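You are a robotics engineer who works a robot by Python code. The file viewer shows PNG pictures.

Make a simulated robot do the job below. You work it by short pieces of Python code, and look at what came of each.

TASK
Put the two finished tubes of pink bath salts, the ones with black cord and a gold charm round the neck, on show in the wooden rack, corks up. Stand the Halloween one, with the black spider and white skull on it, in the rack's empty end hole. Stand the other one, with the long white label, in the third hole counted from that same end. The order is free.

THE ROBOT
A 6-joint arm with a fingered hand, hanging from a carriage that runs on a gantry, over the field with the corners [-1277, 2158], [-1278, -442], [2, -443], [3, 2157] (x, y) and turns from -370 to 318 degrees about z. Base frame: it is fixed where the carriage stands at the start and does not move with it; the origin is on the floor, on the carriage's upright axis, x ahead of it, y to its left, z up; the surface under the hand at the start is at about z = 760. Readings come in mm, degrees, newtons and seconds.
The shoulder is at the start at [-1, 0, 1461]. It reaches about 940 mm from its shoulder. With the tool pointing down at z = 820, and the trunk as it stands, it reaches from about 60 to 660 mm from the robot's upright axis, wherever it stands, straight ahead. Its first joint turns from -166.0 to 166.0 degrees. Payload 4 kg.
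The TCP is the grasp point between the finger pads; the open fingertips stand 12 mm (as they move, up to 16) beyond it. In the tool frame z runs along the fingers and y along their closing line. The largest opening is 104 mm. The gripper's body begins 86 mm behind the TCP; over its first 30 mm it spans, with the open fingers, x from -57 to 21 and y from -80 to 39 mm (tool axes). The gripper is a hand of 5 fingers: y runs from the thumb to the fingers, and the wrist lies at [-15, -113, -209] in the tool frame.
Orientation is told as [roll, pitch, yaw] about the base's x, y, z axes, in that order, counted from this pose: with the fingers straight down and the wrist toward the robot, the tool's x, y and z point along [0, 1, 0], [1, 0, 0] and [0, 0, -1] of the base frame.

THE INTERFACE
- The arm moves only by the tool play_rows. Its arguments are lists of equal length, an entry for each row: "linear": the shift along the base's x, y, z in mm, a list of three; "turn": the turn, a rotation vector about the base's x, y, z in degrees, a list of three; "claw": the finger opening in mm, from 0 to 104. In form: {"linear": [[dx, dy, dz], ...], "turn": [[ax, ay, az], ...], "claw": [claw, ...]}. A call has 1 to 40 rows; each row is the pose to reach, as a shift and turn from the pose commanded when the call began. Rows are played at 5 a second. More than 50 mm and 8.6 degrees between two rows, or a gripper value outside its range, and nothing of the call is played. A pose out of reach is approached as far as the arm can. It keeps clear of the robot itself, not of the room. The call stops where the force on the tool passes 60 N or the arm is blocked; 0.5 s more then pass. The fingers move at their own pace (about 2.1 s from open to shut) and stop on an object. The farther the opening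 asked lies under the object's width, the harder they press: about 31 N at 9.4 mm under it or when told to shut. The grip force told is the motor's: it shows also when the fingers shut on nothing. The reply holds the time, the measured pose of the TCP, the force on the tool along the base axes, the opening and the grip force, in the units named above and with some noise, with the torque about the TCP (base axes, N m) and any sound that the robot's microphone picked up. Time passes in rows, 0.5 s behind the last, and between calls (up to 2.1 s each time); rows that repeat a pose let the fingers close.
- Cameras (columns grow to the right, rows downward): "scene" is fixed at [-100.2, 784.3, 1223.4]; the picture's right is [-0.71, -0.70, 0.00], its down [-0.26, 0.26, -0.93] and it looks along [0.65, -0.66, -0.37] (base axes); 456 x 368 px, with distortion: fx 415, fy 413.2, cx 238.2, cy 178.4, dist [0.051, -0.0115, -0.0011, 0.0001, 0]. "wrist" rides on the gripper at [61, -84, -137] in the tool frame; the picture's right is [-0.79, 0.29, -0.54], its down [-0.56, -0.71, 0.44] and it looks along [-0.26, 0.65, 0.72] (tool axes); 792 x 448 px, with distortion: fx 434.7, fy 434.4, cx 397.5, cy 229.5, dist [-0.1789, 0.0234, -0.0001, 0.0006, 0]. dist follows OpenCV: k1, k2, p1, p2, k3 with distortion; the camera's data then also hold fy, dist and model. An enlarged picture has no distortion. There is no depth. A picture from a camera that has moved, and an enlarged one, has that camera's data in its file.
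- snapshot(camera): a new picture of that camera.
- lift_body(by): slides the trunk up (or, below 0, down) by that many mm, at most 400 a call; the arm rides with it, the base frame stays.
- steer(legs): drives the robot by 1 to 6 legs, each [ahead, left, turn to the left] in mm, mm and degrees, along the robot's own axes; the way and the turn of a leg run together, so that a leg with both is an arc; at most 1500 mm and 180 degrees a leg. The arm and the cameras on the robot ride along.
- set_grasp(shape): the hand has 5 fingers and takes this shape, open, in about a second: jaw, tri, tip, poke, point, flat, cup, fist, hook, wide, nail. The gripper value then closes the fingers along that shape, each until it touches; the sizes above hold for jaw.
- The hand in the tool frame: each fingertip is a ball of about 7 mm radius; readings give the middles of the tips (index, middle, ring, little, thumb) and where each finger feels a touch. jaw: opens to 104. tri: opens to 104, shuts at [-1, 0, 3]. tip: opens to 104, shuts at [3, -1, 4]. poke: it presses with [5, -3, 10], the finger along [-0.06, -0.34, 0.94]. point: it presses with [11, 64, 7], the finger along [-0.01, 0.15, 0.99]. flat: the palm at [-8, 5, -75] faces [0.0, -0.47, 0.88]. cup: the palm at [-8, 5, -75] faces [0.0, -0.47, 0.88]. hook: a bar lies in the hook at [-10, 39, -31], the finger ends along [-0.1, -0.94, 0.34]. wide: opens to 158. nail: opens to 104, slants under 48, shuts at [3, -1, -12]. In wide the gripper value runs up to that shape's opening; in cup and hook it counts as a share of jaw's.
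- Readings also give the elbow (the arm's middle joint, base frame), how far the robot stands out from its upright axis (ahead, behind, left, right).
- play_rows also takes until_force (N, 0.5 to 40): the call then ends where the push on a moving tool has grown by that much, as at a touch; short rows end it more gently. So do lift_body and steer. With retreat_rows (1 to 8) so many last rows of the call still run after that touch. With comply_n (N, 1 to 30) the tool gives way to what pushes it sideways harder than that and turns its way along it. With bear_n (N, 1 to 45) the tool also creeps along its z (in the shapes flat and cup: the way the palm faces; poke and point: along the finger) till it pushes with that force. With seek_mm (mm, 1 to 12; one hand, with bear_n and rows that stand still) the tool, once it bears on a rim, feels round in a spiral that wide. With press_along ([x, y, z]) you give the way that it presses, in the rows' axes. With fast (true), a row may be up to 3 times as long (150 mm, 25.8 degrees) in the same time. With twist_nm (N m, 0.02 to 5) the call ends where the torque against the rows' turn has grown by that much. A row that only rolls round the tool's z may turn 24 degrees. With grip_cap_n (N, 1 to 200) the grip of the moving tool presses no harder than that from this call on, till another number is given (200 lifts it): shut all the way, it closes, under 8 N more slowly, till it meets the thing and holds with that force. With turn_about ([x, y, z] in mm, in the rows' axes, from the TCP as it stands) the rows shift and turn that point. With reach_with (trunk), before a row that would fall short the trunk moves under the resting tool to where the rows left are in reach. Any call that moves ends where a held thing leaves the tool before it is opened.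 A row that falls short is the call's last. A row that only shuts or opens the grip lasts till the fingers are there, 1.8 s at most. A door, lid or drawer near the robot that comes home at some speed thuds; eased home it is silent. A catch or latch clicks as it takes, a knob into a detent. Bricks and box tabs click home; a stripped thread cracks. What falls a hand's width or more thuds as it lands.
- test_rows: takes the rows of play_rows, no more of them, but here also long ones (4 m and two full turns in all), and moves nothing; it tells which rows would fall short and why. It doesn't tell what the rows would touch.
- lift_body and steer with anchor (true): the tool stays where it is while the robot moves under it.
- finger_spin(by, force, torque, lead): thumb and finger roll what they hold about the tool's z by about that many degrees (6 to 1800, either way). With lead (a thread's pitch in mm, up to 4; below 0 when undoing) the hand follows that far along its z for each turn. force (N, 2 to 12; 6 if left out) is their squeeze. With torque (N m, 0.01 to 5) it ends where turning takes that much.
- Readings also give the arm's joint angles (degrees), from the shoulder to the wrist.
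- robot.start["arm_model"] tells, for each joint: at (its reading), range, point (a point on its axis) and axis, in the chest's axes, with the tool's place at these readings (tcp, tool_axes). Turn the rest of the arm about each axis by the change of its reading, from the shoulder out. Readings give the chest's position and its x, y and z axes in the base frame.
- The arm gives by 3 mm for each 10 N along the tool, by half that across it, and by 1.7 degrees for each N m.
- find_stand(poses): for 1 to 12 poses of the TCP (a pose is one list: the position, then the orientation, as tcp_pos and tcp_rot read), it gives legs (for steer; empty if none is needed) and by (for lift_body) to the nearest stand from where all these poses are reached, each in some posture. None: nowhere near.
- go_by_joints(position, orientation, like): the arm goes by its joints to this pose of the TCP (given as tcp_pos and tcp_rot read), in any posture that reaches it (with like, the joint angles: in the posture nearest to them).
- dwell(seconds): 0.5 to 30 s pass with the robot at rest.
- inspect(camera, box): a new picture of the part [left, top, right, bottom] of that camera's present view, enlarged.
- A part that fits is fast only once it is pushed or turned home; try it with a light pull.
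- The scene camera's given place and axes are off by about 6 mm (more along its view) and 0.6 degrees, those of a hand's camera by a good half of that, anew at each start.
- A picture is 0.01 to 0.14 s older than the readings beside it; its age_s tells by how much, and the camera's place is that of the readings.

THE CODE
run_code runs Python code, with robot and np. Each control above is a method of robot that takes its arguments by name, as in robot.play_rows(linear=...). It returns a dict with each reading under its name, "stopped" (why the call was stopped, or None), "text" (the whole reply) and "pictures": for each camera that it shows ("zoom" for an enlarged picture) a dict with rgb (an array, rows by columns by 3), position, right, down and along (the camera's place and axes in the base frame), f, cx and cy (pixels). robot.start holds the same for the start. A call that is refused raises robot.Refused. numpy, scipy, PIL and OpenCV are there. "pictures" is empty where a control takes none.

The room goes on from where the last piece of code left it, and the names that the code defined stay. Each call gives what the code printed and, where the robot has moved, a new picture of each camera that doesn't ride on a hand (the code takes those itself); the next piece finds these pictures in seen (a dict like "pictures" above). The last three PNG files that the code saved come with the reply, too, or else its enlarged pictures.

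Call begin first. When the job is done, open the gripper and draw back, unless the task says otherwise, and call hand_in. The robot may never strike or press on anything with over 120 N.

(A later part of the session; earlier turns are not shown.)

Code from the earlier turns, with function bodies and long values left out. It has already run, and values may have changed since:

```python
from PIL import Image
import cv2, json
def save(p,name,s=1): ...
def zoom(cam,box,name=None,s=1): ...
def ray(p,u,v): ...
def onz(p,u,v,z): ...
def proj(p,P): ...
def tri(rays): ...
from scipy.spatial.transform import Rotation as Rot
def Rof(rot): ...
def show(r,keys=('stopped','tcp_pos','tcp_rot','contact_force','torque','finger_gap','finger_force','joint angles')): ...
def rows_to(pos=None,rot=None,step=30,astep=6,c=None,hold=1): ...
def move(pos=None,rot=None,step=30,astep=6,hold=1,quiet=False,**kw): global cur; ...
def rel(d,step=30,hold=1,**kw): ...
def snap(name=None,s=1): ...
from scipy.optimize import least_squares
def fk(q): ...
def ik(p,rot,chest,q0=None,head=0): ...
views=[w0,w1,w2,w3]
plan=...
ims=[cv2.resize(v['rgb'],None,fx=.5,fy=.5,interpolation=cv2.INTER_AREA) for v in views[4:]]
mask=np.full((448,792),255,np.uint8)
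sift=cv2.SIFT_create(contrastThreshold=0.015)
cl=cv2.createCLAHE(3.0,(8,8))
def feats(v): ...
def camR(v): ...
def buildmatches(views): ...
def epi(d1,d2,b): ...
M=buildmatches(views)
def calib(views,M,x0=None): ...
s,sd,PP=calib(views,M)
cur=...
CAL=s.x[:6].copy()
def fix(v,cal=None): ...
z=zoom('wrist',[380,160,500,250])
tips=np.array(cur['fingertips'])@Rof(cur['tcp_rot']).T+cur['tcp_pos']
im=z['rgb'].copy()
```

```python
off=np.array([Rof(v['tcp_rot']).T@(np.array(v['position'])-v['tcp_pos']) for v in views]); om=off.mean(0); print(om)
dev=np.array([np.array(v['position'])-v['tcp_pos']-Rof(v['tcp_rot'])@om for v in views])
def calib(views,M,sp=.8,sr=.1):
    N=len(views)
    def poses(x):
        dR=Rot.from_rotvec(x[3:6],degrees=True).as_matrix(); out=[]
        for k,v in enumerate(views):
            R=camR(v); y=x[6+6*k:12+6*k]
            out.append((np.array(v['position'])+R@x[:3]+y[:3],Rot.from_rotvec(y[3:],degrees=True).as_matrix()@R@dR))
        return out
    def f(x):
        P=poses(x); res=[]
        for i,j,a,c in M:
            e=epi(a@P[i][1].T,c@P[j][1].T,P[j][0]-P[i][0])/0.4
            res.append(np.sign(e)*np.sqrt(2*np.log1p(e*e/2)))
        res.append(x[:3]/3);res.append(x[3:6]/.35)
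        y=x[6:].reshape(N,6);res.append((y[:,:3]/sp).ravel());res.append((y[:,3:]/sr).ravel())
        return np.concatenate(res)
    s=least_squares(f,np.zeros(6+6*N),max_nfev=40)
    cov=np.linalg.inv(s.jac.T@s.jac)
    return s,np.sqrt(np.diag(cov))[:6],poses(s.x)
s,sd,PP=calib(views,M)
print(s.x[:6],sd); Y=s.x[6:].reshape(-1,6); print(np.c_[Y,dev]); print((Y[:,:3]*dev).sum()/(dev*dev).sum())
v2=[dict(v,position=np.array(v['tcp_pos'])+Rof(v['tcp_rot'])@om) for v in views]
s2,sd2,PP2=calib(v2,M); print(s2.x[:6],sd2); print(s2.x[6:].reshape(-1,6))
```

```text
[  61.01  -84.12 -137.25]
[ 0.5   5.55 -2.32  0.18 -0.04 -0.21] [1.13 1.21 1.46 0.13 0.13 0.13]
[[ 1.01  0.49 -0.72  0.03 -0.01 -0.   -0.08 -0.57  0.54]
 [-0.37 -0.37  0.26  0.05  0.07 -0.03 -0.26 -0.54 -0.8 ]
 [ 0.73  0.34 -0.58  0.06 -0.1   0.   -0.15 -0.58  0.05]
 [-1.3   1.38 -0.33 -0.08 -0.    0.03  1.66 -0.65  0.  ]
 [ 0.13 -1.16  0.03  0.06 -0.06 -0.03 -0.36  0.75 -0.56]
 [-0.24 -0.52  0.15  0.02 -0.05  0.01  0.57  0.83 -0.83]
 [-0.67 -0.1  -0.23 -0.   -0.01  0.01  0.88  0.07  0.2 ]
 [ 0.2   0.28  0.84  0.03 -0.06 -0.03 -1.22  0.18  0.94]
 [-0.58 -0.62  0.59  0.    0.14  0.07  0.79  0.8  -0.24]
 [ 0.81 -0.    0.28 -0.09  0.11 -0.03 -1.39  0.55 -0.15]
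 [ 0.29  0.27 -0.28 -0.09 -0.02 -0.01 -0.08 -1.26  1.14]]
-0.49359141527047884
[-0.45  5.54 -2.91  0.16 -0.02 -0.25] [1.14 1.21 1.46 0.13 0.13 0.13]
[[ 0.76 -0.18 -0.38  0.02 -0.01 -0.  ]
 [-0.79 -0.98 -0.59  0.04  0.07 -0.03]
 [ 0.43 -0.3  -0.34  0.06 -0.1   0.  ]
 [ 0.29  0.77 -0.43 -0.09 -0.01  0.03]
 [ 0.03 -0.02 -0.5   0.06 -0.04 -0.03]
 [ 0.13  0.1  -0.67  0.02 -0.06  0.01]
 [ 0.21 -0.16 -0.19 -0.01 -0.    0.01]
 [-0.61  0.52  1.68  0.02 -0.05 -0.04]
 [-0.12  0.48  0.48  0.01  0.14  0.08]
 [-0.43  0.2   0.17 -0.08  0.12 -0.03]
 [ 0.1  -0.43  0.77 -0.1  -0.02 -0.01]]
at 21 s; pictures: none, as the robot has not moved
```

```python
CAL=np.array([0,5.0,-2.4,0.17,-0.03,-0.22])
from scipy.ndimage import map_coordinates,gaussian_filter
from scipy.optimize import minimize
def best(v):
    o=dict(v)
    if 'tcp_pos' in v:
        o['position']=.5*(np.array(v['position'])+np.array(v['tcp_pos'])+Rof(v['tcp_rot'])@om)
    return fix(o)
def circ(c,r,n=60,ax=(0,0,1)):
    t=np.linspace(0,2*np.pi,n,endpoint=False)
    ax=np.array(ax,float);ax/=np.linalg.norm(ax);e1=np.cross([0,1,0],ax);e1/=np.linalg.norm(e1);e2=np.cross(ax,e1)
    return np.array(c,float)+r*(np.outer(np.cos(t),e1)+np.outer(np.sin(t),e2))
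def fitcircle(vs,c0,r0,sign=1,fixz=False,fixr=False,sigs=(2.5,1.0)):
    x=np.r_[c0,r0].astype(float)
    free=[0,1]+([] if fixz else [2])+([] if fixr else [3])
    for sg in sigs:
        G=[gaussian_filter(np.sqrt(v['rgb'][:,:,0].astype(float)),sg) for v in vs]
        def sc(y):
            xx=x.copy();xx[free]=y;tot=0
            for v,g in zip(vs,G):
                a=proj(v,circ(xx[:3],xx[3]));b=proj(v,circ(xx[:3],xx[3]+.3));n=b-a
                tg=np.roll(a,-1,0)-np.roll(a,1,0);nn=np.c_[tg[:,1],-tg[:,0]];nn/=np.linalg.norm(nn,axis=1)[:,None];nn*=np.sign((nn*n).sum(1))[:,None]
                i=a-nn*.7;o=a+nn*.7
                d=sign*(map_coordinates(g,i.T[::-1],order=1,mode='nearest')-map_coordinates(g,o.T[::-1],order=1,mode='nearest'))
                tot+=np.mean(np.sign(d)*np.sqrt(abs(d)+.05)-np.sign(d)*np.sqrt(.05))
            return -tot
        y0=x[free]
        s=minimize(sc,y0,method='Nelder-Mead',options=dict(initial_simplex=np.vstack([y0,y0+np.eye(len(y0))*1.5]),xatol=.02,fatol=1e-5))
        x[free]=s.x
    return x
def tiles(vs,curves,c,half=40,S=4,name='m.png',cols=4):
    T=[]
    for v in vs:
        u=proj(v,c)[0]; Mx=np.array([[S,0,-(u[0]-half)*S],[0,S,-(u[1]-half)*S]])
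        im=cv2.warpAffine(v['rgb'],Mx,(2*half*S,2*half*S),flags=cv2.INTER_CUBIC)
        for cu in curves:
            for q in proj(v,cu):
                q=Mx@np.r_[q,1]; cv2.circle(im,(int(round(q[0])),int(round(q[1]))),1,(0,255,255),-1)
        T.append(im)
    cols=min(cols,len(T))
    while len(T)%cols:T.append(T[0]*0)
    Image.fromarray(np.vstack([np.hstack(T[i:i+cols]) for i in range(0,len(T),cols)])).save(name)
VB=[best(v) for v in views]
print(tri([ray(VB[0],329,240),ray(VB[1],314,254),ray(VB[2],286,284),ray(VB[3],329,311),ray(VB[5],(513-396)*2,183*2)]))
P0=tri([ray(VB[0],329,240),ray(VB[1],314,254),ray(VB[2],286,284),ray(VB[3],329,311),ray(VB[5],(513-396)*2,183*2)])[0]
use=[VB[i] for i in (0,1,2,3,5,6,7,8,9)]
xB=fitcircle(use,P0,11.5); print(xB)
tiles(use[:8],[circ(xB[:3],xB[3],24)],xB[:3])
```

```text
(array([466.35, -20.9 , 908.7 ]), [0.7389254255112105, 1.051110726877063, 0.47146752014043863, 0.29623564341680536, 0.1612452224675544])
[464.7  -19.66 912.1   12.52]
at 21 s; pictures: m.png
```

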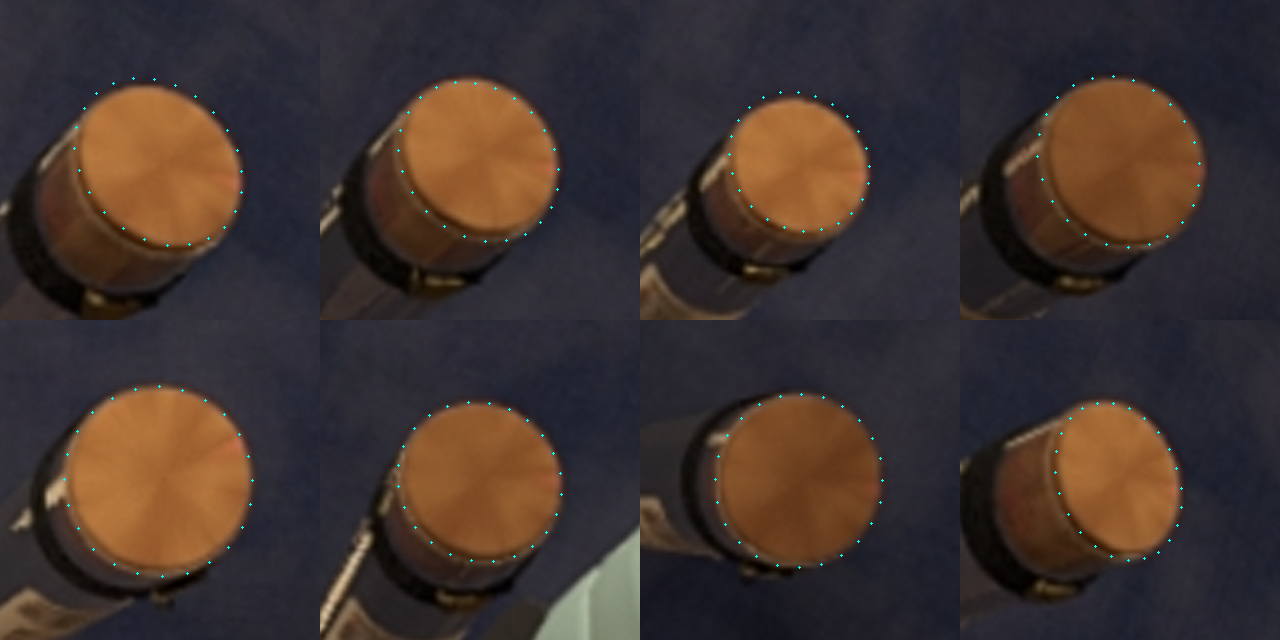

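```python
move([440,0,1020],[0,0,0])
r=robot.steer(legs=[[0,260,0]]); cur=r; show(r); print(r['robot x, y, heading'])
VA=[]
for p,ro in [([430,230,1000],[0,0,0]),([400,180,1000],[0,0,0]),([470,220,1000],[0,0,-20]),([460,200,1000],[10,0,10])]:
    move(p,ro,hold=3); VA.append(best(snap()))
Image.fromarray(np.vstack([np.hstack([v['rgb'] for v in VA[:2]]),np.hstack([v['rgb'] for v in VA[2:]])])).save('m.png')
```

```text
{'stopped': None, 'tcp_pos': [439.7, -0.4, 1021.6], 'tcp_rot': [0.0, 0.0, -0.2], 'contact_force': [0.7, -0.3, 0.4], 'torque': [-0.02, 0.0, -0.01], 'finger_gap': 103.8, 'finger_force': 0.1, 'joint angles': [4.2, -4.8, 0.0, 110.7, -6.9, -68.9, 3.1]}
{'stopped': None, 'tcp_pos': [439.5, 258.8, 1020.2], 'tcp_rot': [0.0, 0.0, -0.5], 'contact_force': [-0.2, 0.1, 0.2], 'torque': [0.0, 0.02, -0.01], 'finger_gap': 103.8, 'finger_force': 0.0, 'joint angles': [4.0, -4.8, 0.0, 110.7, -6.5, -68.8, 2.9]}
[0.8, 265.6, -0.7]
{'stopped': None, 'tcp_pos': [430.2, 230.6, 1001.3], 'tcp_rot': [0.1, 0.2, 0.0], 'contact_force': [-0.3, -0.2, -0.5], 'torque': [-0.01, 0.0, -0.01], 'finger_gap': 103.8, 'finger_force': 0.0, 'joint angles': [12.2, -5.7, 0.0, 108.2, -18.2, -65.0, 6.4]}
{'stopped': None, 'tcp_pos': [400.8, 178.3, 999.6], 'tcp_rot': [0.1, 0.1, 0.0], 'contact_force': [0.0, 0.5, 0.3], 'torque': [0.0, 0.02, -0.03], 'finger_gap': 103.8, 'finger_force': 0.0, 'joint angles': [27.7, -6.8, 0.0, 109.6, -39.8, -63.6, 13.6]}
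{'stopped': None, 'tcp_pos': [468.2, 221.7, 1000.7], 'tcp_rot': [-0.2, -0.3, -19.8], 'contact_force': [-0.2, -0.3, -1.3], 'torque': [-0.03, -0.01, -0.01], 'finger_gap': 103.8, 'finger_force': 0.1, 'joint angles': [-5.0, 0.8, 0.0, 101.6, 34.3, -63.6, -11.6]}
{'stopped': None, 'tcp_pos': [460.2, 198.9, 999.5], 'tcp_rot': [10.0, 0.0, 9.7], 'contact_force': [-0.1, 0.0, 0.5], 'torque': [0.03, -0.01, 0.01], 'finger_gap': 103.8, 'finger_force': 0.2, 'joint angles': [30.6, 9.1, 0.0, 91.3, -66.7, -57.2, 32.1]}
at 30 s; pictures: scene, m.png
```

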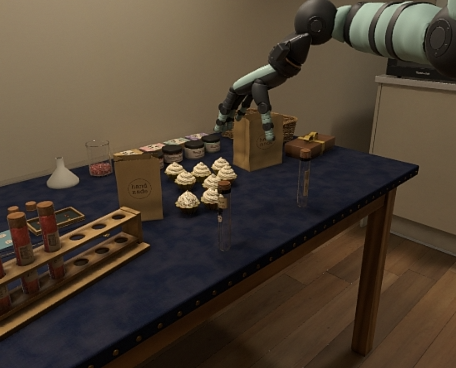

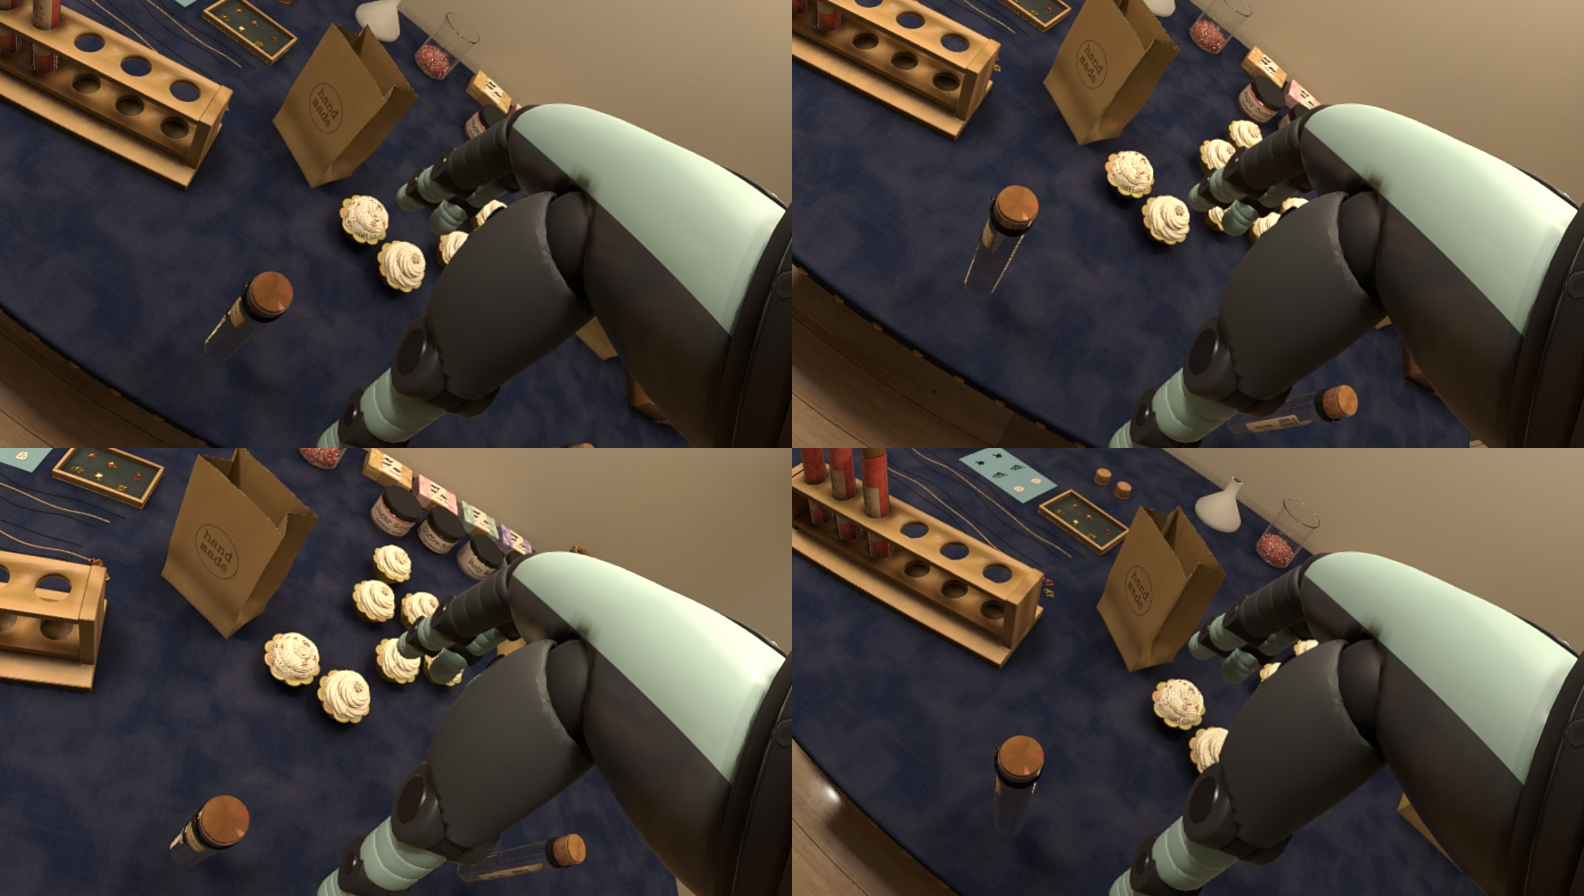

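```python
P0=tri([ray(VA[0],271,291),ray(VA[1],1018-792,203),ray(VA[2],225,820-448),ray(VA[3],1021-792,757-448)]);print(P0)
xA=fitcircle(VA,P0[0],12); print(xA)
print(proj(VA[1],xB[:3]),proj(VA[2],xB[:3]))
tiles(VA,[circ(xA[:3],xA[3],24)],xA[:3],name='a.png')
move([480,265,1030],[0,0,0])
r=robot.steer(legs=[[0,185,0]]); cur=r; show(r); print(r['robot x, y, heading'])
VR=[];VRraw=[]
for p,ro in [([520,450,1000],[0,0,0]),([520,380,990],[0,0,0]),([590,400,1000],[0,0,0]),([600,470,1010],[0,0,0]),([540,560,1020],[0,0,15]),([550,400,1000],[0,0,-20])]:
    move(p,ro,hold=3); VRraw.append(snap()); VR.append(best(VRraw[-1]))
Image.fromarray(np.vstack([np.hstack([v['rgb'] for v in VR[i:i+2]]) for i in (0,2,4)])).save('m.png')
```

```text
(array([452.35, 263.25, 911.93]), [1.0995220201089155, 1.281511190275087, 1.3498888265102784, 0.6562886744964125])
[452.65 263.45 913.32  11.97]
[[555.49 399.7 ]] [[577.18 398.22]]
{'stopped': None, 'tcp_pos': [481.2, 264.6, 1028.6], 'tcp_rot': [-0.1, -0.1, 0.2], 'contact_force': [0.0, -0.3, -0.3], 'torque': [-0.01, 0.0, -0.01], 'finger_gap': 103.8, 'finger_force': 0.0, 'joint angles': [2.5, 1.6, 0.0, 105.3, -5.2, -69.9, 2.3]}
{'stopped': None, 'tcp_pos': [483.3, 447.6, 1028.8], 'tcp_rot': [-0.2, -0.1, 0.1], 'contact_force': [-0.6, 0.5, -0.1], 'torque': [0.0, 0.0, 0.02], 'finger_gap': 103.8, 'finger_force': 0.2, 'joint angles': [2.5, 1.6, 0.0, 105.3, -5.1, -69.8, 2.1]}
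[0.1, 447.6, -0.6]
{'stopped': None, 'tcp_pos': [519.2, 449.9, 1002.9], 'tcp_rot': [-0.2, -0.1, 0.1], 'contact_force': [-0.3, -0.4, 0.3], 'torque': [0.0, -0.01, 0.01], 'finger_gap': 103.8, 'finger_force': 0.0, 'joint angles': [1.5, 6.7, 0.0, 94.5, -2.6, -64.2, 0.6]}
{'stopped': None, 'tcp_pos': [518.3, 382.6, 987.9], 'tcp_rot': [0.2, 0.4, 0.0], 'contact_force': [-0.1, -0.4, -0.1], 'torque': [0.0, 0.0, -0.04], 'finger_gap': 103.8, 'finger_force': 0.1, 'joint angles': [14.1, 8.3, 0.0, 89.9, -18.7, -61.1, 4.7]}
{'stopped': None, 'tcp_pos': [590.3, 397.5, 999.0], 'tcp_rot': [0.0, -0.1, 0.0], 'contact_force': [-0.6, -0.1, -0.7], 'torque': [0.0, -0.01, 0.02], 'finger_gap': 103.8, 'finger_force': 0.1, 'joint angles': [8.7, 18.5, 0.0, 77.8, -10.9, -59.2, 1.7]}
{'stopped': None, 'tcp_pos': [602.0, 469.2, 1010.6], 'tcp_rot': [-0.1, -0.1, 0.0], 'contact_force': [-0.2, 0.3, -0.2], 'torque': [-0.01, 0.01, 0.03], 'finger_gap': 103.8, 'finger_force': 0.0, 'joint angles': [-1.9, 19.7, 0.0, 78.1, 1.8, -60.7, -0.6]}
{'stopped': None, 'tcp_pos': [539.4, 561.0, 1019.0], 'tcp_rot': [0.1, 0.1, 14.6], 'contact_force': [0.0, -0.2, 0.6], 'torque': [0.0, 0.01, 0.0], 'finger_gap': 103.8, 'finger_force': 0.0, 'joint angles': [-7.9, 12.2, 0.0, 90.3, -10.9, -65.5, 4.1]}
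{'stopped': None, 'tcp_pos': [550.1, 400.2, 1002.9], 'tcp_rot': [0.2, -0.1, -19.7], 'contact_force': [0.6, 0.7, -0.5], 'torque': [0.0, 0.01, 0.01], 'finger_gap': 103.8, 'finger_force': 0.0, 'joint angles': [-2.3, 12.7, 0.0, 86.8, 27.1, -61.6, -6.9]}
at 42 s; pictures: scene, a.png, m.png
```

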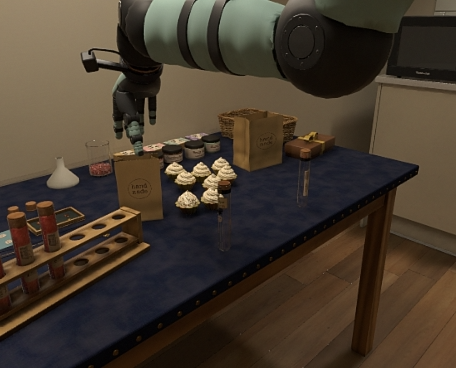

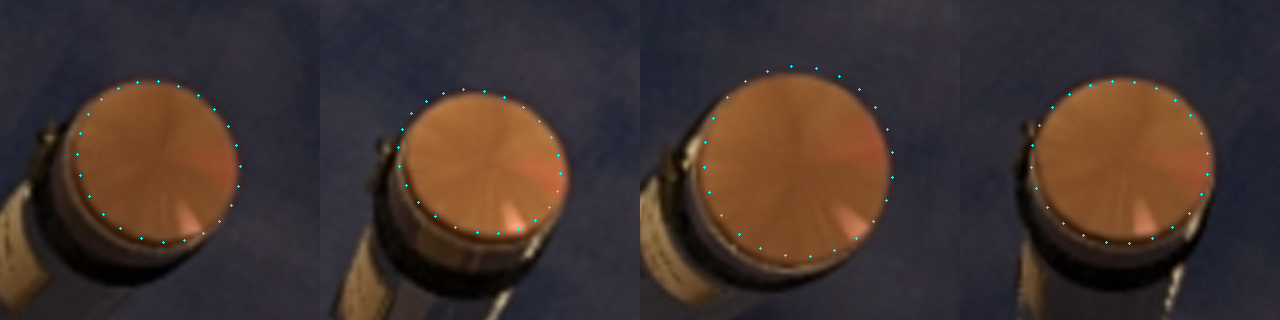

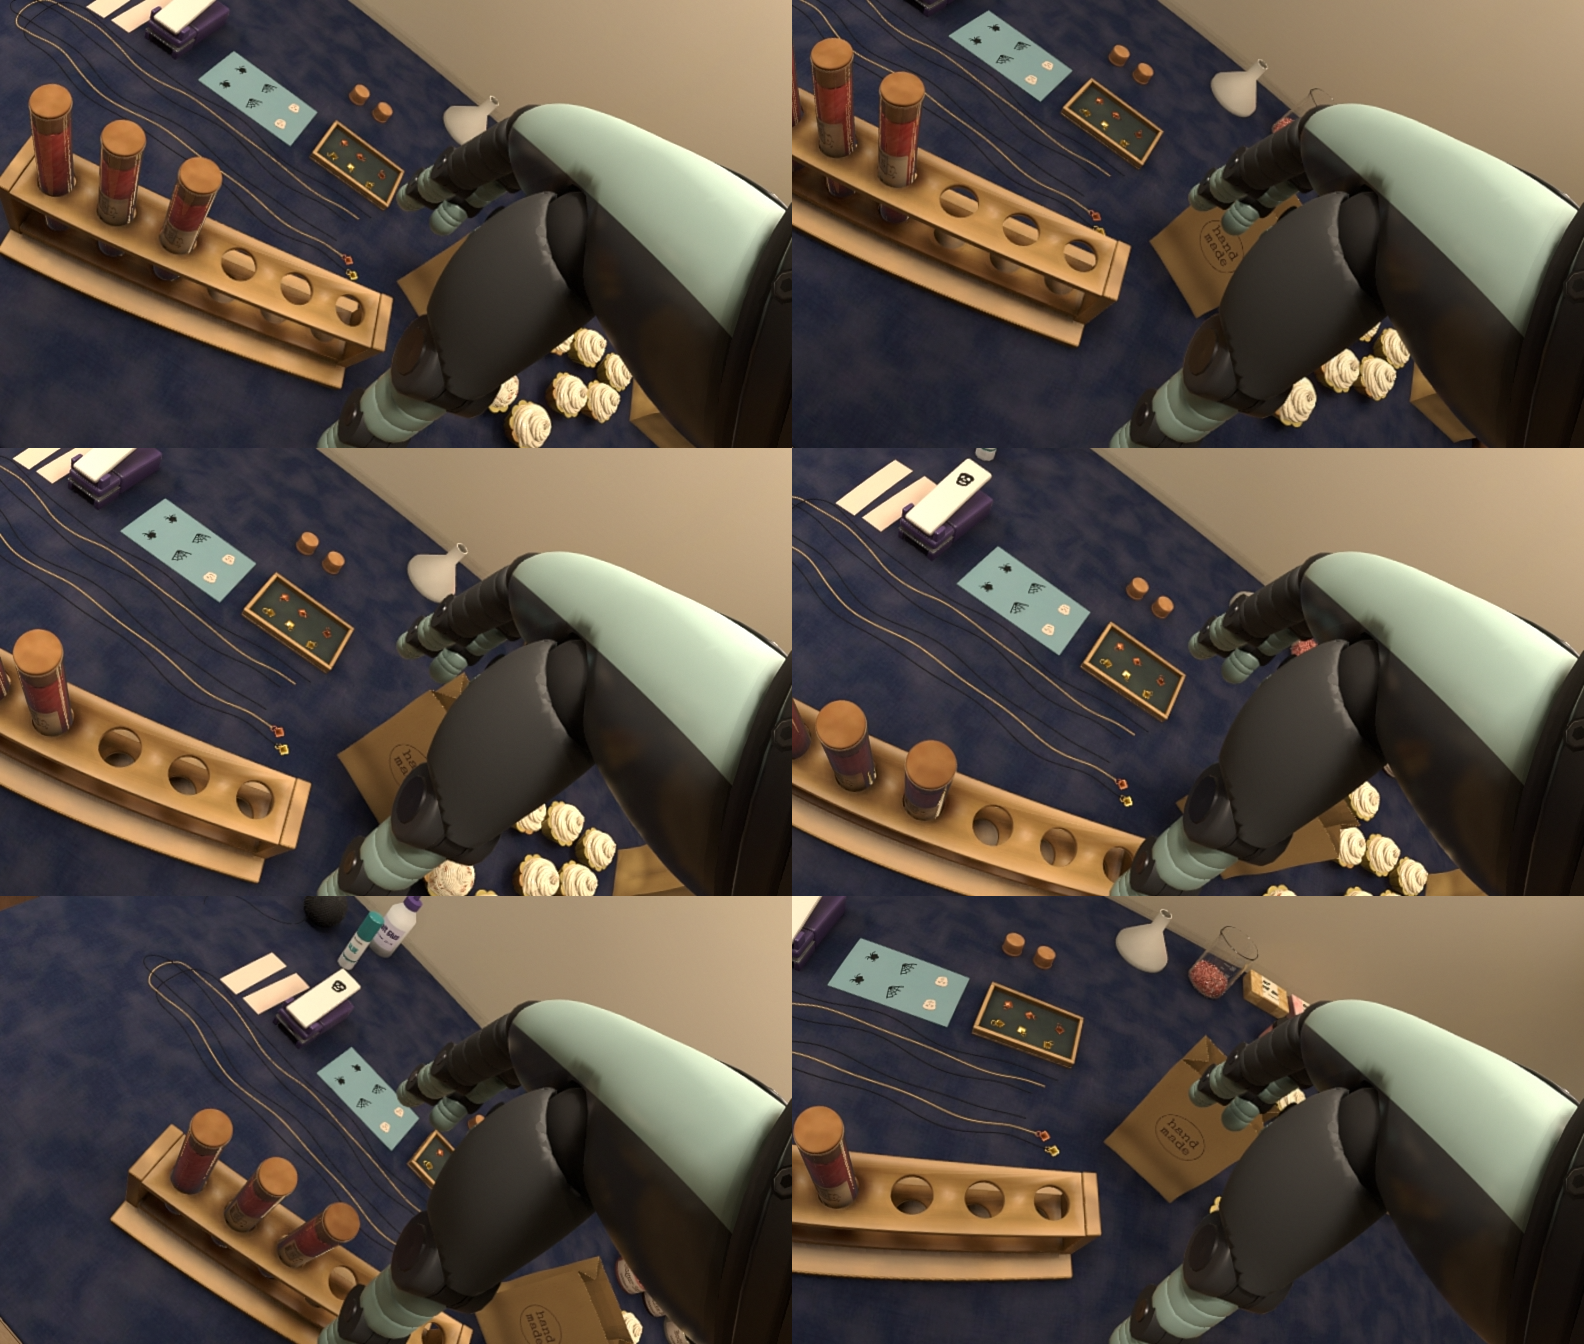

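```python
def refine(vs,sp=.5,sr=.1):
    M=buildmatches(vs);N=len(vs)
    def poses(x):
        return [(np.array(v['position'])+x[6*k:6*k+3],Rot.from_rotvec(x[6*k+3:6*k+6],degrees=True).as_matrix()@camR(v)) for k,v in enumerate(vs)]
    def f(x):
        P=poses(x); res=[]
        for i,j,a,c in M:
            e=epi(a@P[i][1].T,c@P[j][1].T,P[j][0]-P[i][0])/0.4
            res.append(np.sign(e)*np.sqrt(2*np.log1p(e*e/2)))
        y=x.reshape(N,6);res.append((y[:,:3]/sp).ravel());res.append((y[:,3:]/sr).ravel())
        return np.concatenate(res)
    s=least_squares(f,np.zeros(6*N),max_nfev=30); print(s.x.reshape(-1,6))
    out=[]
    for v,(p,R) in zip(vs,poses(s.x)):
        o=dict(v);o['position']=p;o['right'],o['down'],o['along']=R.T;out.append(o)
    return out
VRr=refine(VR)
obs={1:{0:(349,310),1:(1080-792,256),2:(254,799-448),5:(1050-792,1202-896)},
2:{0:(295,288),1:(1020-792,229),2:(189,774-448),3:(1058-792,846-448),5:(985-792,1199-896)},
3:{0:(238,264),1:(959-792,201),2:(120,746-448),3:(993-792,825-448),4:(346,1281-896),5:(912-792,1195-896)},
'c4':{0:(199,175),1:(902-792,88),2:(38,651-448),3:(930-792,764-448),4:(340,1220-896),5:(820-792,1128-896)}}
H={}
for k,o in obs.items():
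    P,e=tri([ray(VRr[i],*uv) for i,uv in o.items()]); H[k]=P; print(k,P,np.array(e))
tiles(VRr,[circ(H[k],14,24) for k in (1,2,3)],H[2],half=100,S=2,cols=3)
```

```text
[[ 0.39  0.37 -0.1  -0.01 -0.08  0.01]
 [-0.44 -0.55 -0.24 -0.09  0.02  0.01]
 [-0.58  0.35  0.52  0.05  0.07 -0.03]
 [ 0.27  0.09 -0.15  0.04  0.02 -0.  ]
 [ 0.04 -0.2  -0.37 -0.11  0.02  0.03]
 [ 0.32 -0.05  0.34  0.16 -0.03  0.01]]
1 [601.69 412.37 834.91] [0.32 0.3  0.19 0.44]
2 [592.49 459.56 835.12] [0.53 0.61 0.38 0.17 0.69]
3 [582.18 506.33 838.69] [1.01 0.68 0.28 0.15 1.9  0.74]
c4 [574.21 554.48 919.58] [0.57 0.73 0.25 0.7  0.4  1.22]
at 42 s; pictures: m.png
```

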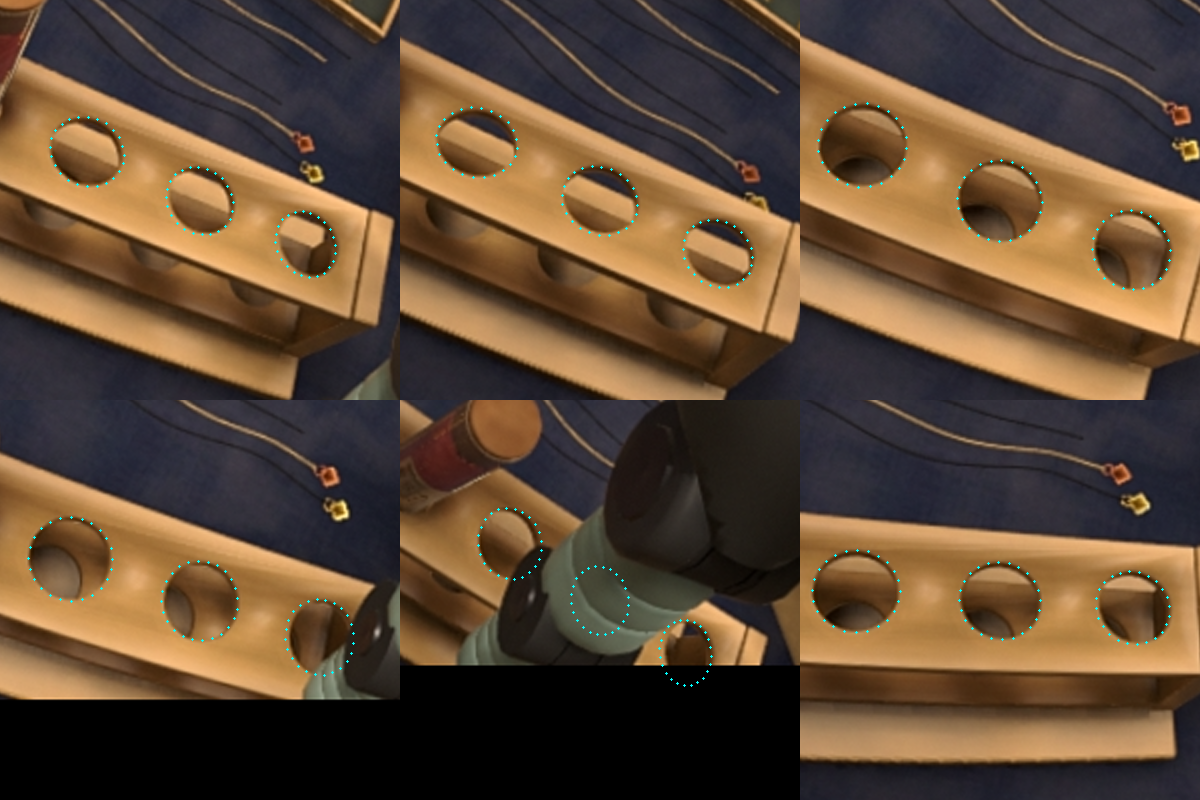

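```python
HF={}
for k,ids in ((1,(0,1,2,5)),(2,(0,1,2,3,5)),(3,(0,1,2,3,5))):
    HF[k]=fitcircle([VRr[i] for i in ids],H[k],14,sign=-1,sigs=(1.2,.8)); print(k,HF[k])
c4=fitcircle([VRr[i] for i in (0,1,2,3,5)],H['c4'],12); print(c4)
tiles([VRr[i] for i in (0,1,2,5)],[circ(HF[k][:3],HF[k][3],24) for k in (1,2,3)],HF[2][:3],half=95,S=3,cols=2)
move([520,420,1040],[0,0,0])
for sh in ('tip','tri'):
    r=robot.set_grasp(shape=sh); cur=r; print(sh,r['fingertips'])
    for c in (50,36,25,15,104):
        claw=c; move(hold=4,quiet=True); print(c,cur['finger_gap'],cur['fingertips'])
        if c==25: snap(sh+'.png')
```

```text
1 [601.83 412.17 836.54  13.81]
2 [592.09 459.51 837.44  13.79]
3 [582.83 506.64 837.39  13.78]
[573.65 554.01 921.96  12.04]
{'stopped': None, 'tcp_pos': [518.2, 418.9, 1038.2], 'tcp_rot': [-0.2, -0.2, -0.2], 'contact_force': [-0.7, -0.5, 0.4], 'torque': [0.01, 0.01, -0.02], 'finger_gap': 103.8, 'finger_force': 0.0, 'joint angles': [7.7, 7.7, 0.0, 99.6, -13.9, -69.8, 6.4]}
tip [[10.8, 56.5, 3.3], [-10.3, -3.6, -43.7], [-26.2, -6.8, -51.6], [-42.0, -10.8, -55.9], [0.0, -58.7, 1.7]]
50 50.2 [[7.9, 30.5, 4.1], [-10.3, -3.7, -46.3], [-26.3, -6.5, -55.4], [-42.2, -9.0, -61.8], [0.6, -33.2, 3.3]]
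36 36.5 [[7.6, 24.4, 4.4], [-10.3, -3.7, -46.3], [-25.7, -7.2, -55.8], [-42.2, -9.0, -61.8], [0.1, -25.9, 3.0]]
25 21.4 [[7.2, 19.5, 3.4], [-10.3, -3.7, -46.3], [-25.7, -7.2, -55.8], [-42.0, -9.3, -61.9], [-0.1, -20.4, 3.0]]
15 15.8 [[6.8, 14.5, 3.9], [-10.3, -3.7, -46.3], [-25.6, -7.3, -55.0], [-42.0, -9.3, -61.9], [-0.1, -16.0, 2.5]]
104 96.6 [[11.4, 55.8, 3.8], [-10.3, -3.7, -46.3], [-25.6, -7.3, -55.0], [-42.0, -9.3, -61.9], [-0.4, -59.9, 2.3]]
tri [[11.4, 57.6, 2.9], [-9.4, 54.4, 4.1], [-25.6, -7.3, -55.0], [-42.0, -9.3, -61.9], [0.5, -60.3, 0.3]]
50 49.2 [[7.3, 31.8, 3.8], [-9.5, 32.4, 4.5], [-25.6, -7.3, -55.0], [-42.0, -9.3, -61.9], [0.1, -33.0, 3.2]]
36 37.6 [[8.2, 25.2, 3.5], [-10.4, 24.3, 4.2], [-25.6, -7.3, -55.0], [-42.0, -9.3, -61.9], [0.1, -26.7, 2.6]]
25 22.7 [[7.0, 19.8, 3.8], [-9.2, 19.9, 3.9], [-25.6, -7.3, -55.0], [-42.2, -10.4, -61.3], [-0.1, -20.0, 2.7]]
15 15.8 [[7.5, 15.4, 4.5], [-8.9, 13.9, 4.3], [-26.0, -8.0, -54.9], [-41.6, -10.2, -61.9], [-0.1, -16.5, 3.1]]
104 101.4 [[11.4, 58.4, 2.9], [-10.3, 58.7, 4.9], [-26.0, -8.0, -54.9], [-41.6, -10.2, -61.9], [0.0, -59.9, 1.7]]
at 68 s; pictures: scene, m.png, tip.png, tri.png
```

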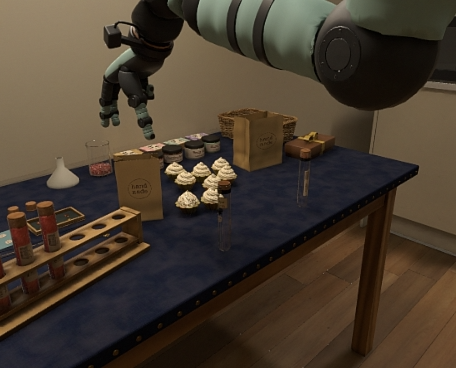

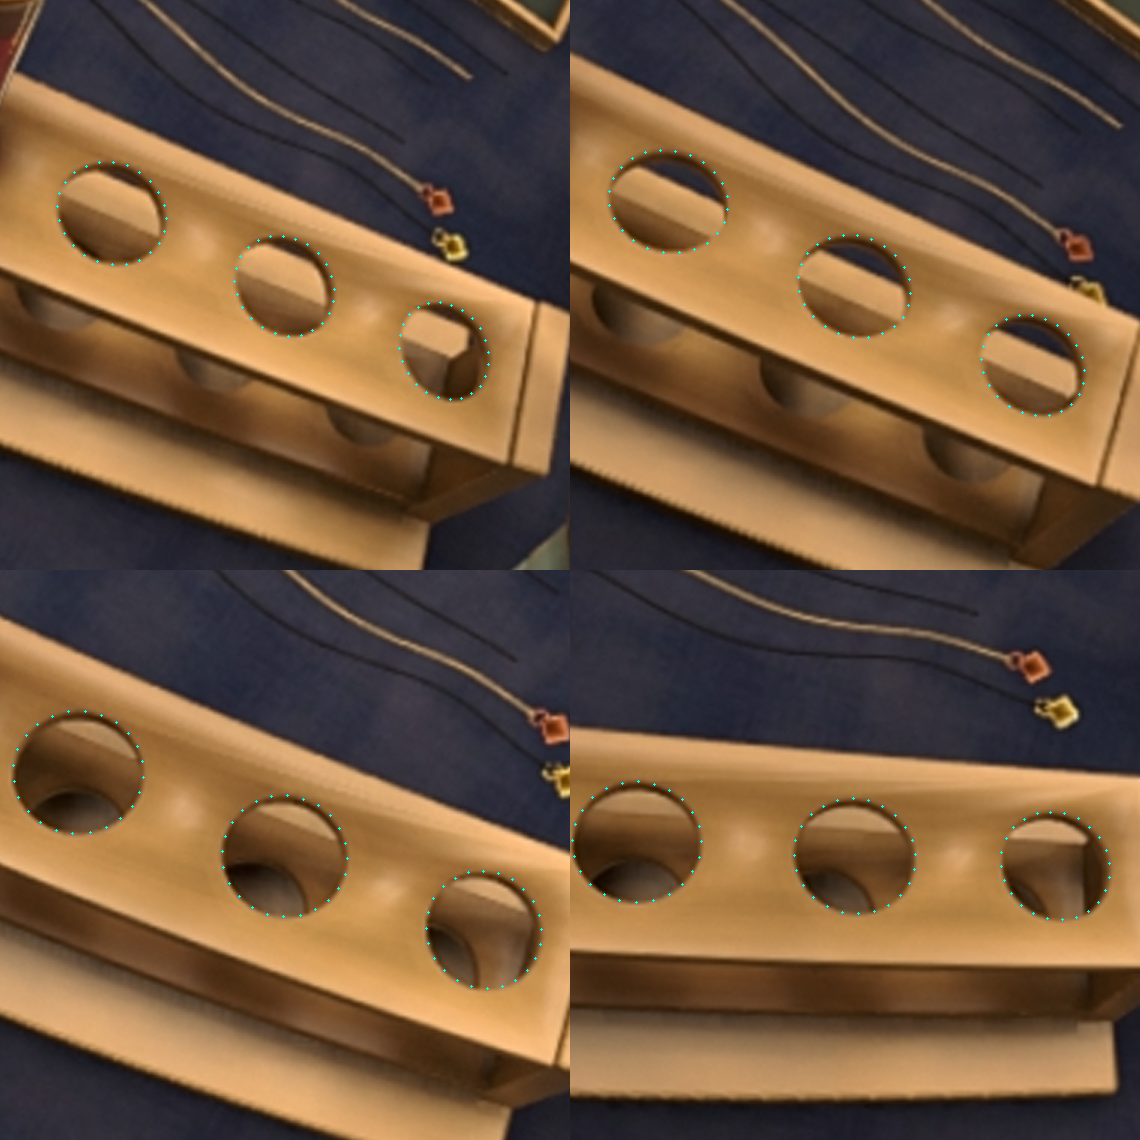

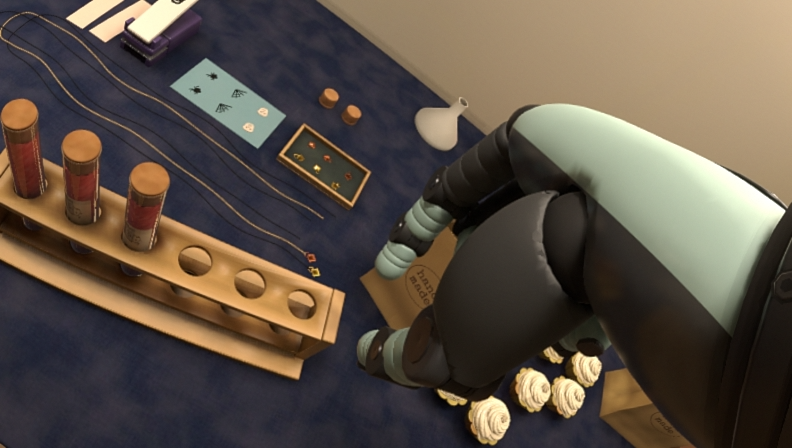

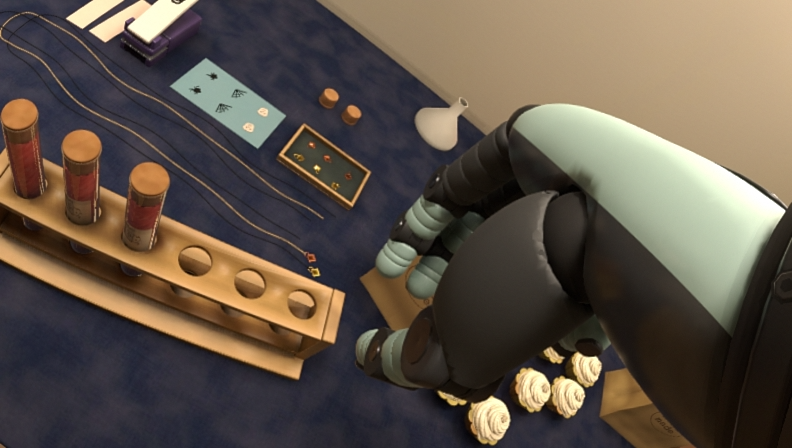

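```python
move([465,447,1030],[0,0,0])
r=robot.steer(legs=[[0,-465,0]]); cur=r; show(r); print(r['robot x, y, heading'])
claw=60
VB2=[]
for p in ([465,-70,985],[420,-30,975],[465,-21,960]):
    move(p,[0,0,0],hold=3); VB2.append(best(snap()))
    print(fitcircle(VB2[-1:],[465.3,-20.2,911.5],12.1,fixz=True,fixr=True))
x=fitcircle(VB2,[465.3,-20.2,911.5],12.1); print(x)
tiles(VB2,[circ(x[:3],x[3],24)],x[:3],name='a.png'); save(VB2[-1],'w.png')
print(cur['fingertips'])
```

```text
{'stopped': None, 'tcp_pos': [464.8, 448.9, 1030.6], 'tcp_rot': [0.2, 0.0, 0.0], 'contact_force': [-0.4, 0.4, 0.1], 'torque': [-0.02, 0.01, 0.01], 'finger_gap': 101.5, 'finger_force': 0.0, 'joint angles': [3.5, -0.9, 0.0, 108.3, -8.0, -70.5, 4.3]}
{'stopped': None, 'tcp_pos': [462.1, -12.8, 1031.2], 'tcp_rot': [0.2, 0.2, 0.4], 'contact_force': [0.0, -0.5, 0.2], 'torque': [-0.01, 0.0, 0.0], 'finger_gap': 101.5, 'finger_force': 0.1, 'joint angles': [3.6, -0.8, 0.0, 108.3, -8.3, -70.6, 4.4]}
[-5.8, -16.2, -0.2]
{'stopped': None, 'tcp_pos': [465.4, -68.5, 983.3], 'tcp_rot': [-0.1, 0.0, 0.0], 'contact_force': [0.4, -0.4, 0.3], 'torque': [0.04, 0.03, 0.01], 'finger_gap': 59.0, 'finger_force': 0.0, 'joint angles': [14.3, 0.2, 0.0, 98.8, -18.6, -61.7, 4.6]}
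[465.52 -19.57 911.5   12.1 ]
{'stopped': None, 'tcp_pos': [417.6, -31.2, 975.4], 'tcp_rot': [-0.1, 0.0, 0.0], 'contact_force': [-0.1, -0.2, 0.1], 'torque': [-0.02, 0.02, 0.01], 'finger_gap': 59.0, 'finger_force': 0.0, 'joint angles': [7.5, -8.1, 0.0, 106.1, -9.5, -60.9, 2.1]}
[464.71 -18.93 911.5   12.1 ]
{'stopped': None, 'tcp_pos': [464.8, -20.1, 961.3], 'tcp_rot': [-0.1, 0.0, 0.0], 'contact_force': [-1.1, 0.1, -0.6], 'torque': [-0.04, 0.03, 0.01], 'finger_gap': 59.0, 'finger_force': 0.2, 'joint angles': [3.6, -1.1, 0.0, 96.3, -4.4, -58.2, 0.5]}
[465.68 -18.98 911.5   12.1 ]
[467.01 -19.78 908.32  12.19]
[[8.8, 36.8, 4.4], [-10.8, 36.7, 4.0], [-25.8, -6.4, -54.8], [-41.6, -10.2, -61.9], [0.1, -38.1, 3.8]]
at 77 s; pictures: scene, a.png, w.png
```

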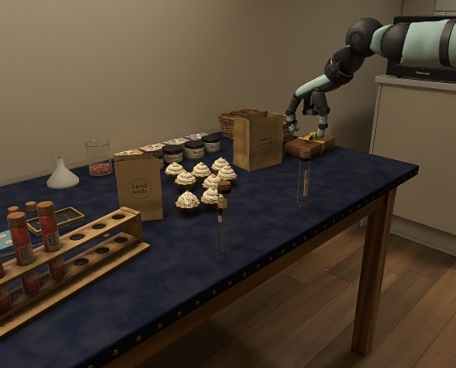

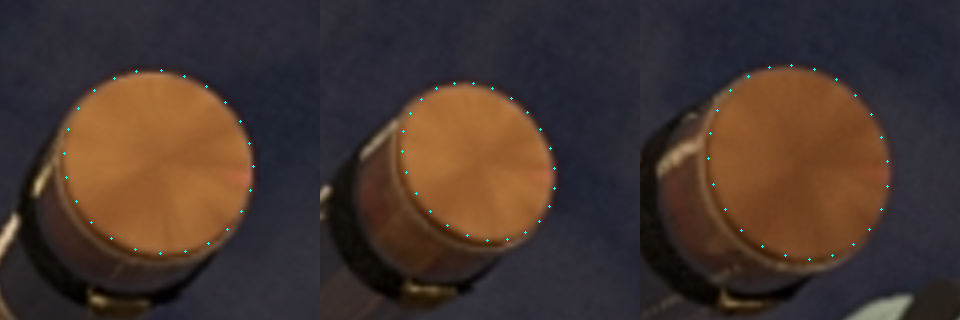

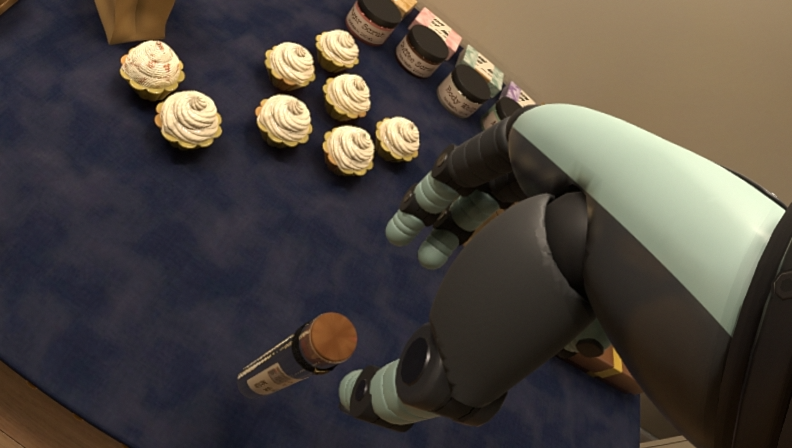

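```python
move([465,-18.8,925],[0,0,0],step=15,hold=2)
move([465,-18.8,884],[0,0,0],step=5,hold=2,until_force=4)
move([465,-18.8,884],[0,0,0],hold=2)
p=best(snap('w.png')); print(fitcircle([p],[465.3,-19.5,911.5],12.1,fixz=True,fixr=True))
z=zoom('scene',[260,115,360,215],'z.png',2)
print(cur['text'])
```

```text
{'stopped': None, 'tcp_pos': [464.3, -19.1, 924.6], 'tcp_rot': [-0.1, 0.0, 0.0], 'contact_force': [-0.6, 0.2, -0.4], 'torque': [0.01, -0.02, 0.02], 'finger_gap': 59.0, 'finger_force': 0.1, 'joint angles': [3.0, -0.7, 0.0, 89.3, -3.1, -51.6, -0.3]}
{'stopped': None, 'tcp_pos': [466.3, -18.6, 884.3], 'tcp_rot': [0.4, 0.0, 0.0], 'contact_force': [0.4, 0.1, 0.3], 'torque': [0.01, -0.01, -0.02], 'finger_gap': 59.0, 'finger_force': 0.1, 'joint angles': [3.3, 0.8, 0.0, 80.3, -3.6, -44.2, -0.2]}
{'stopped': None, 'tcp_pos': [463.9, -19.8, 882.8], 'tcp_rot': [-0.1, 0.0, 0.0], 'contact_force': [-0.3, 0.0, -0.5], 'torque': [0.02, -0.02, 0.0], 'finger_gap': 59.0, 'finger_force': 0.0, 'joint angles': [3.0, 0.6, 0.0, 80.5, -2.7, -44.1, -0.8]}
[465.56 -18.74 911.5   12.1 ]
time_s: 80.8
tcp_pos: [463.9, -19.8, 882.8]
tcp_rot: [-0.1, 0.0, 0.0]
contact_force: [-0.3, 0.0, -0.5]
mean force: [0.11, -0.04, -0.3]
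torque: [0.02, -0.02, 0.0]
finger_gap: 59.0
finger_force: 0.0
shape: tri
fingertips: [[8.8, 36.8, 4.4], [-10.8, 36.7, 4.0], [-25.8, -6.4, -54.8], [-41.6, -10.2, -61.9], [0.1, -38.1, 3.8]]
joint angles: [3.0, 0.6, 0.0, 80.5, -2.7, -44.1, -0.8]
elbow: [37.1, -17.9, 1179.7]
joints allow a turn about the tool's z of: [90.0, -80.0]
trunk travel left (down, up): [-585.0, 13.0]
robot x, y, heading: [-5.8, -16.7, -0.2]
stands out: [538.0, 94.0, 100.0, 94.0]
chest position: [-3.9, -16.6, 1555.0]
chest axes: [[1.0, -0.0052, 0.0001], [0.0052, 1.0, -0.0001], [-0.0001, 0.0001, 1.0]]
at 81 s; pictures: scene, w.png, z.png
```

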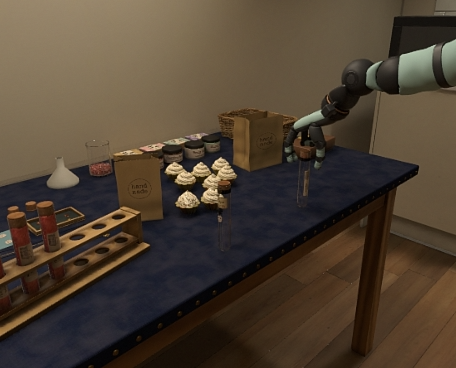

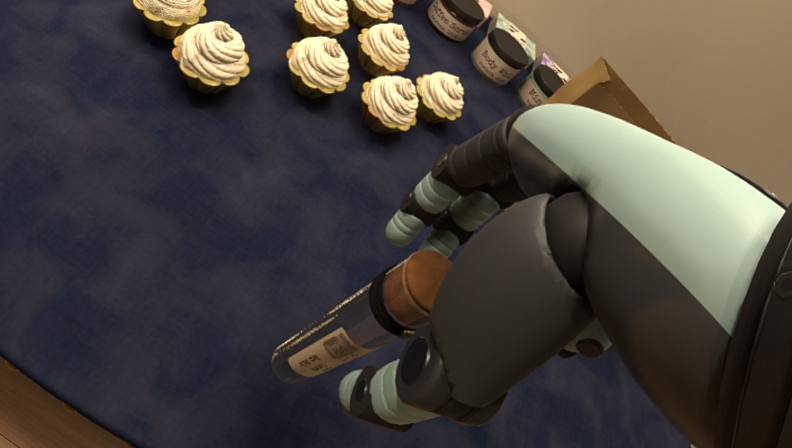

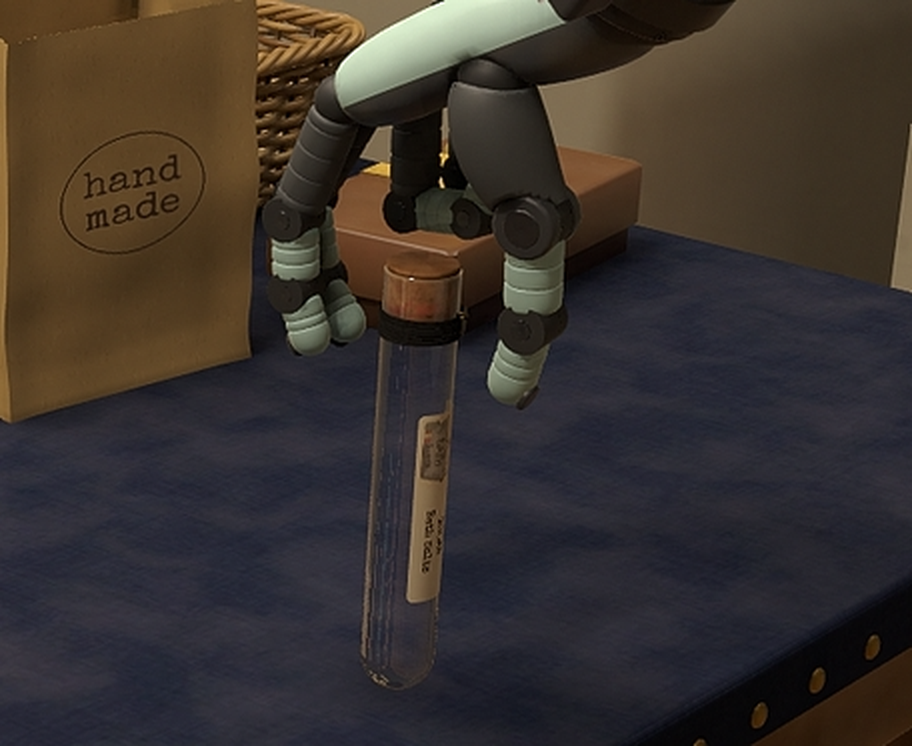

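```python
def est():
    v=snap(); 
    c=np.array(v['position'])-Rof(v['tcp_rot'])@om
    return .5*(c+np.array(v['tcp_pos'])),v
def shift(d=(0,0,0),w=(0,0,0),n=1,hold=1,c=None,quiet=False,**kw):
    global cur,claw
    t=list(np.arange(1,n+1)/n)+[1]*hold
    c0=claw; c1=claw if c is None else c
    r=robot.play_rows(linear=[[float(a*s) for a in d] for s in t],turn=[[float(a*s) for a in w] for s in t],claw=[float(c0+(c1-c0)*s) for s in t],**kw)
    claw=c1;cur=r
    if not quiet: show(r)
    return r
e,v=est(); print(e)
shift([465-e[0],-18.6-e[1],0],n=1,hold=1)
shift(c=35,n=6,hold=3,grip_cap_n=12)
e,v=est(); print(e,cur['fingertips'])
z=zoom('wrist',[290,200,510,420],'w.png')
z=zoom('scene',[270,130,346,206],'z.png',2)
```

```text
[464.66 -19.37 883.68]
{'stopped': None, 'tcp_pos': [465.7, -19.1, 884.3], 'tcp_rot': [-0.1, 0.0, 0.0], 'contact_force': [-0.1, -0.3, -0.3], 'torque': [0.0, 0.0, 0.03], 'finger_gap': 59.0, 'finger_force': 0.1, 'joint angles': [2.9, 0.6, 0.0, 80.4, -2.6, -44.1, -0.8]}
{'stopped': None, 'tcp_pos': [465.7, -19.1, 884.3], 'tcp_rot': [-0.1, 0.0, 0.0], 'contact_force': [-0.1, -0.3, -0.8], 'torque': [-0.01, 0.02, 0.0], 'finger_gap': 35.8, 'finger_force': 0.0, 'joint angles': [2.9, 0.6, 0.0, 80.4, -2.6, -44.1, -0.8]}
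[465.51 -19.02 883.63] [[8.6, 24.8, 4.5], [-10.1, 23.8, 4.3], [-26.0, -7.2, -56.2], [-41.8, -9.8, -60.9], [0.5, -24.5, 3.2]]
at 85 s; pictures: scene, w.png, z.png
```

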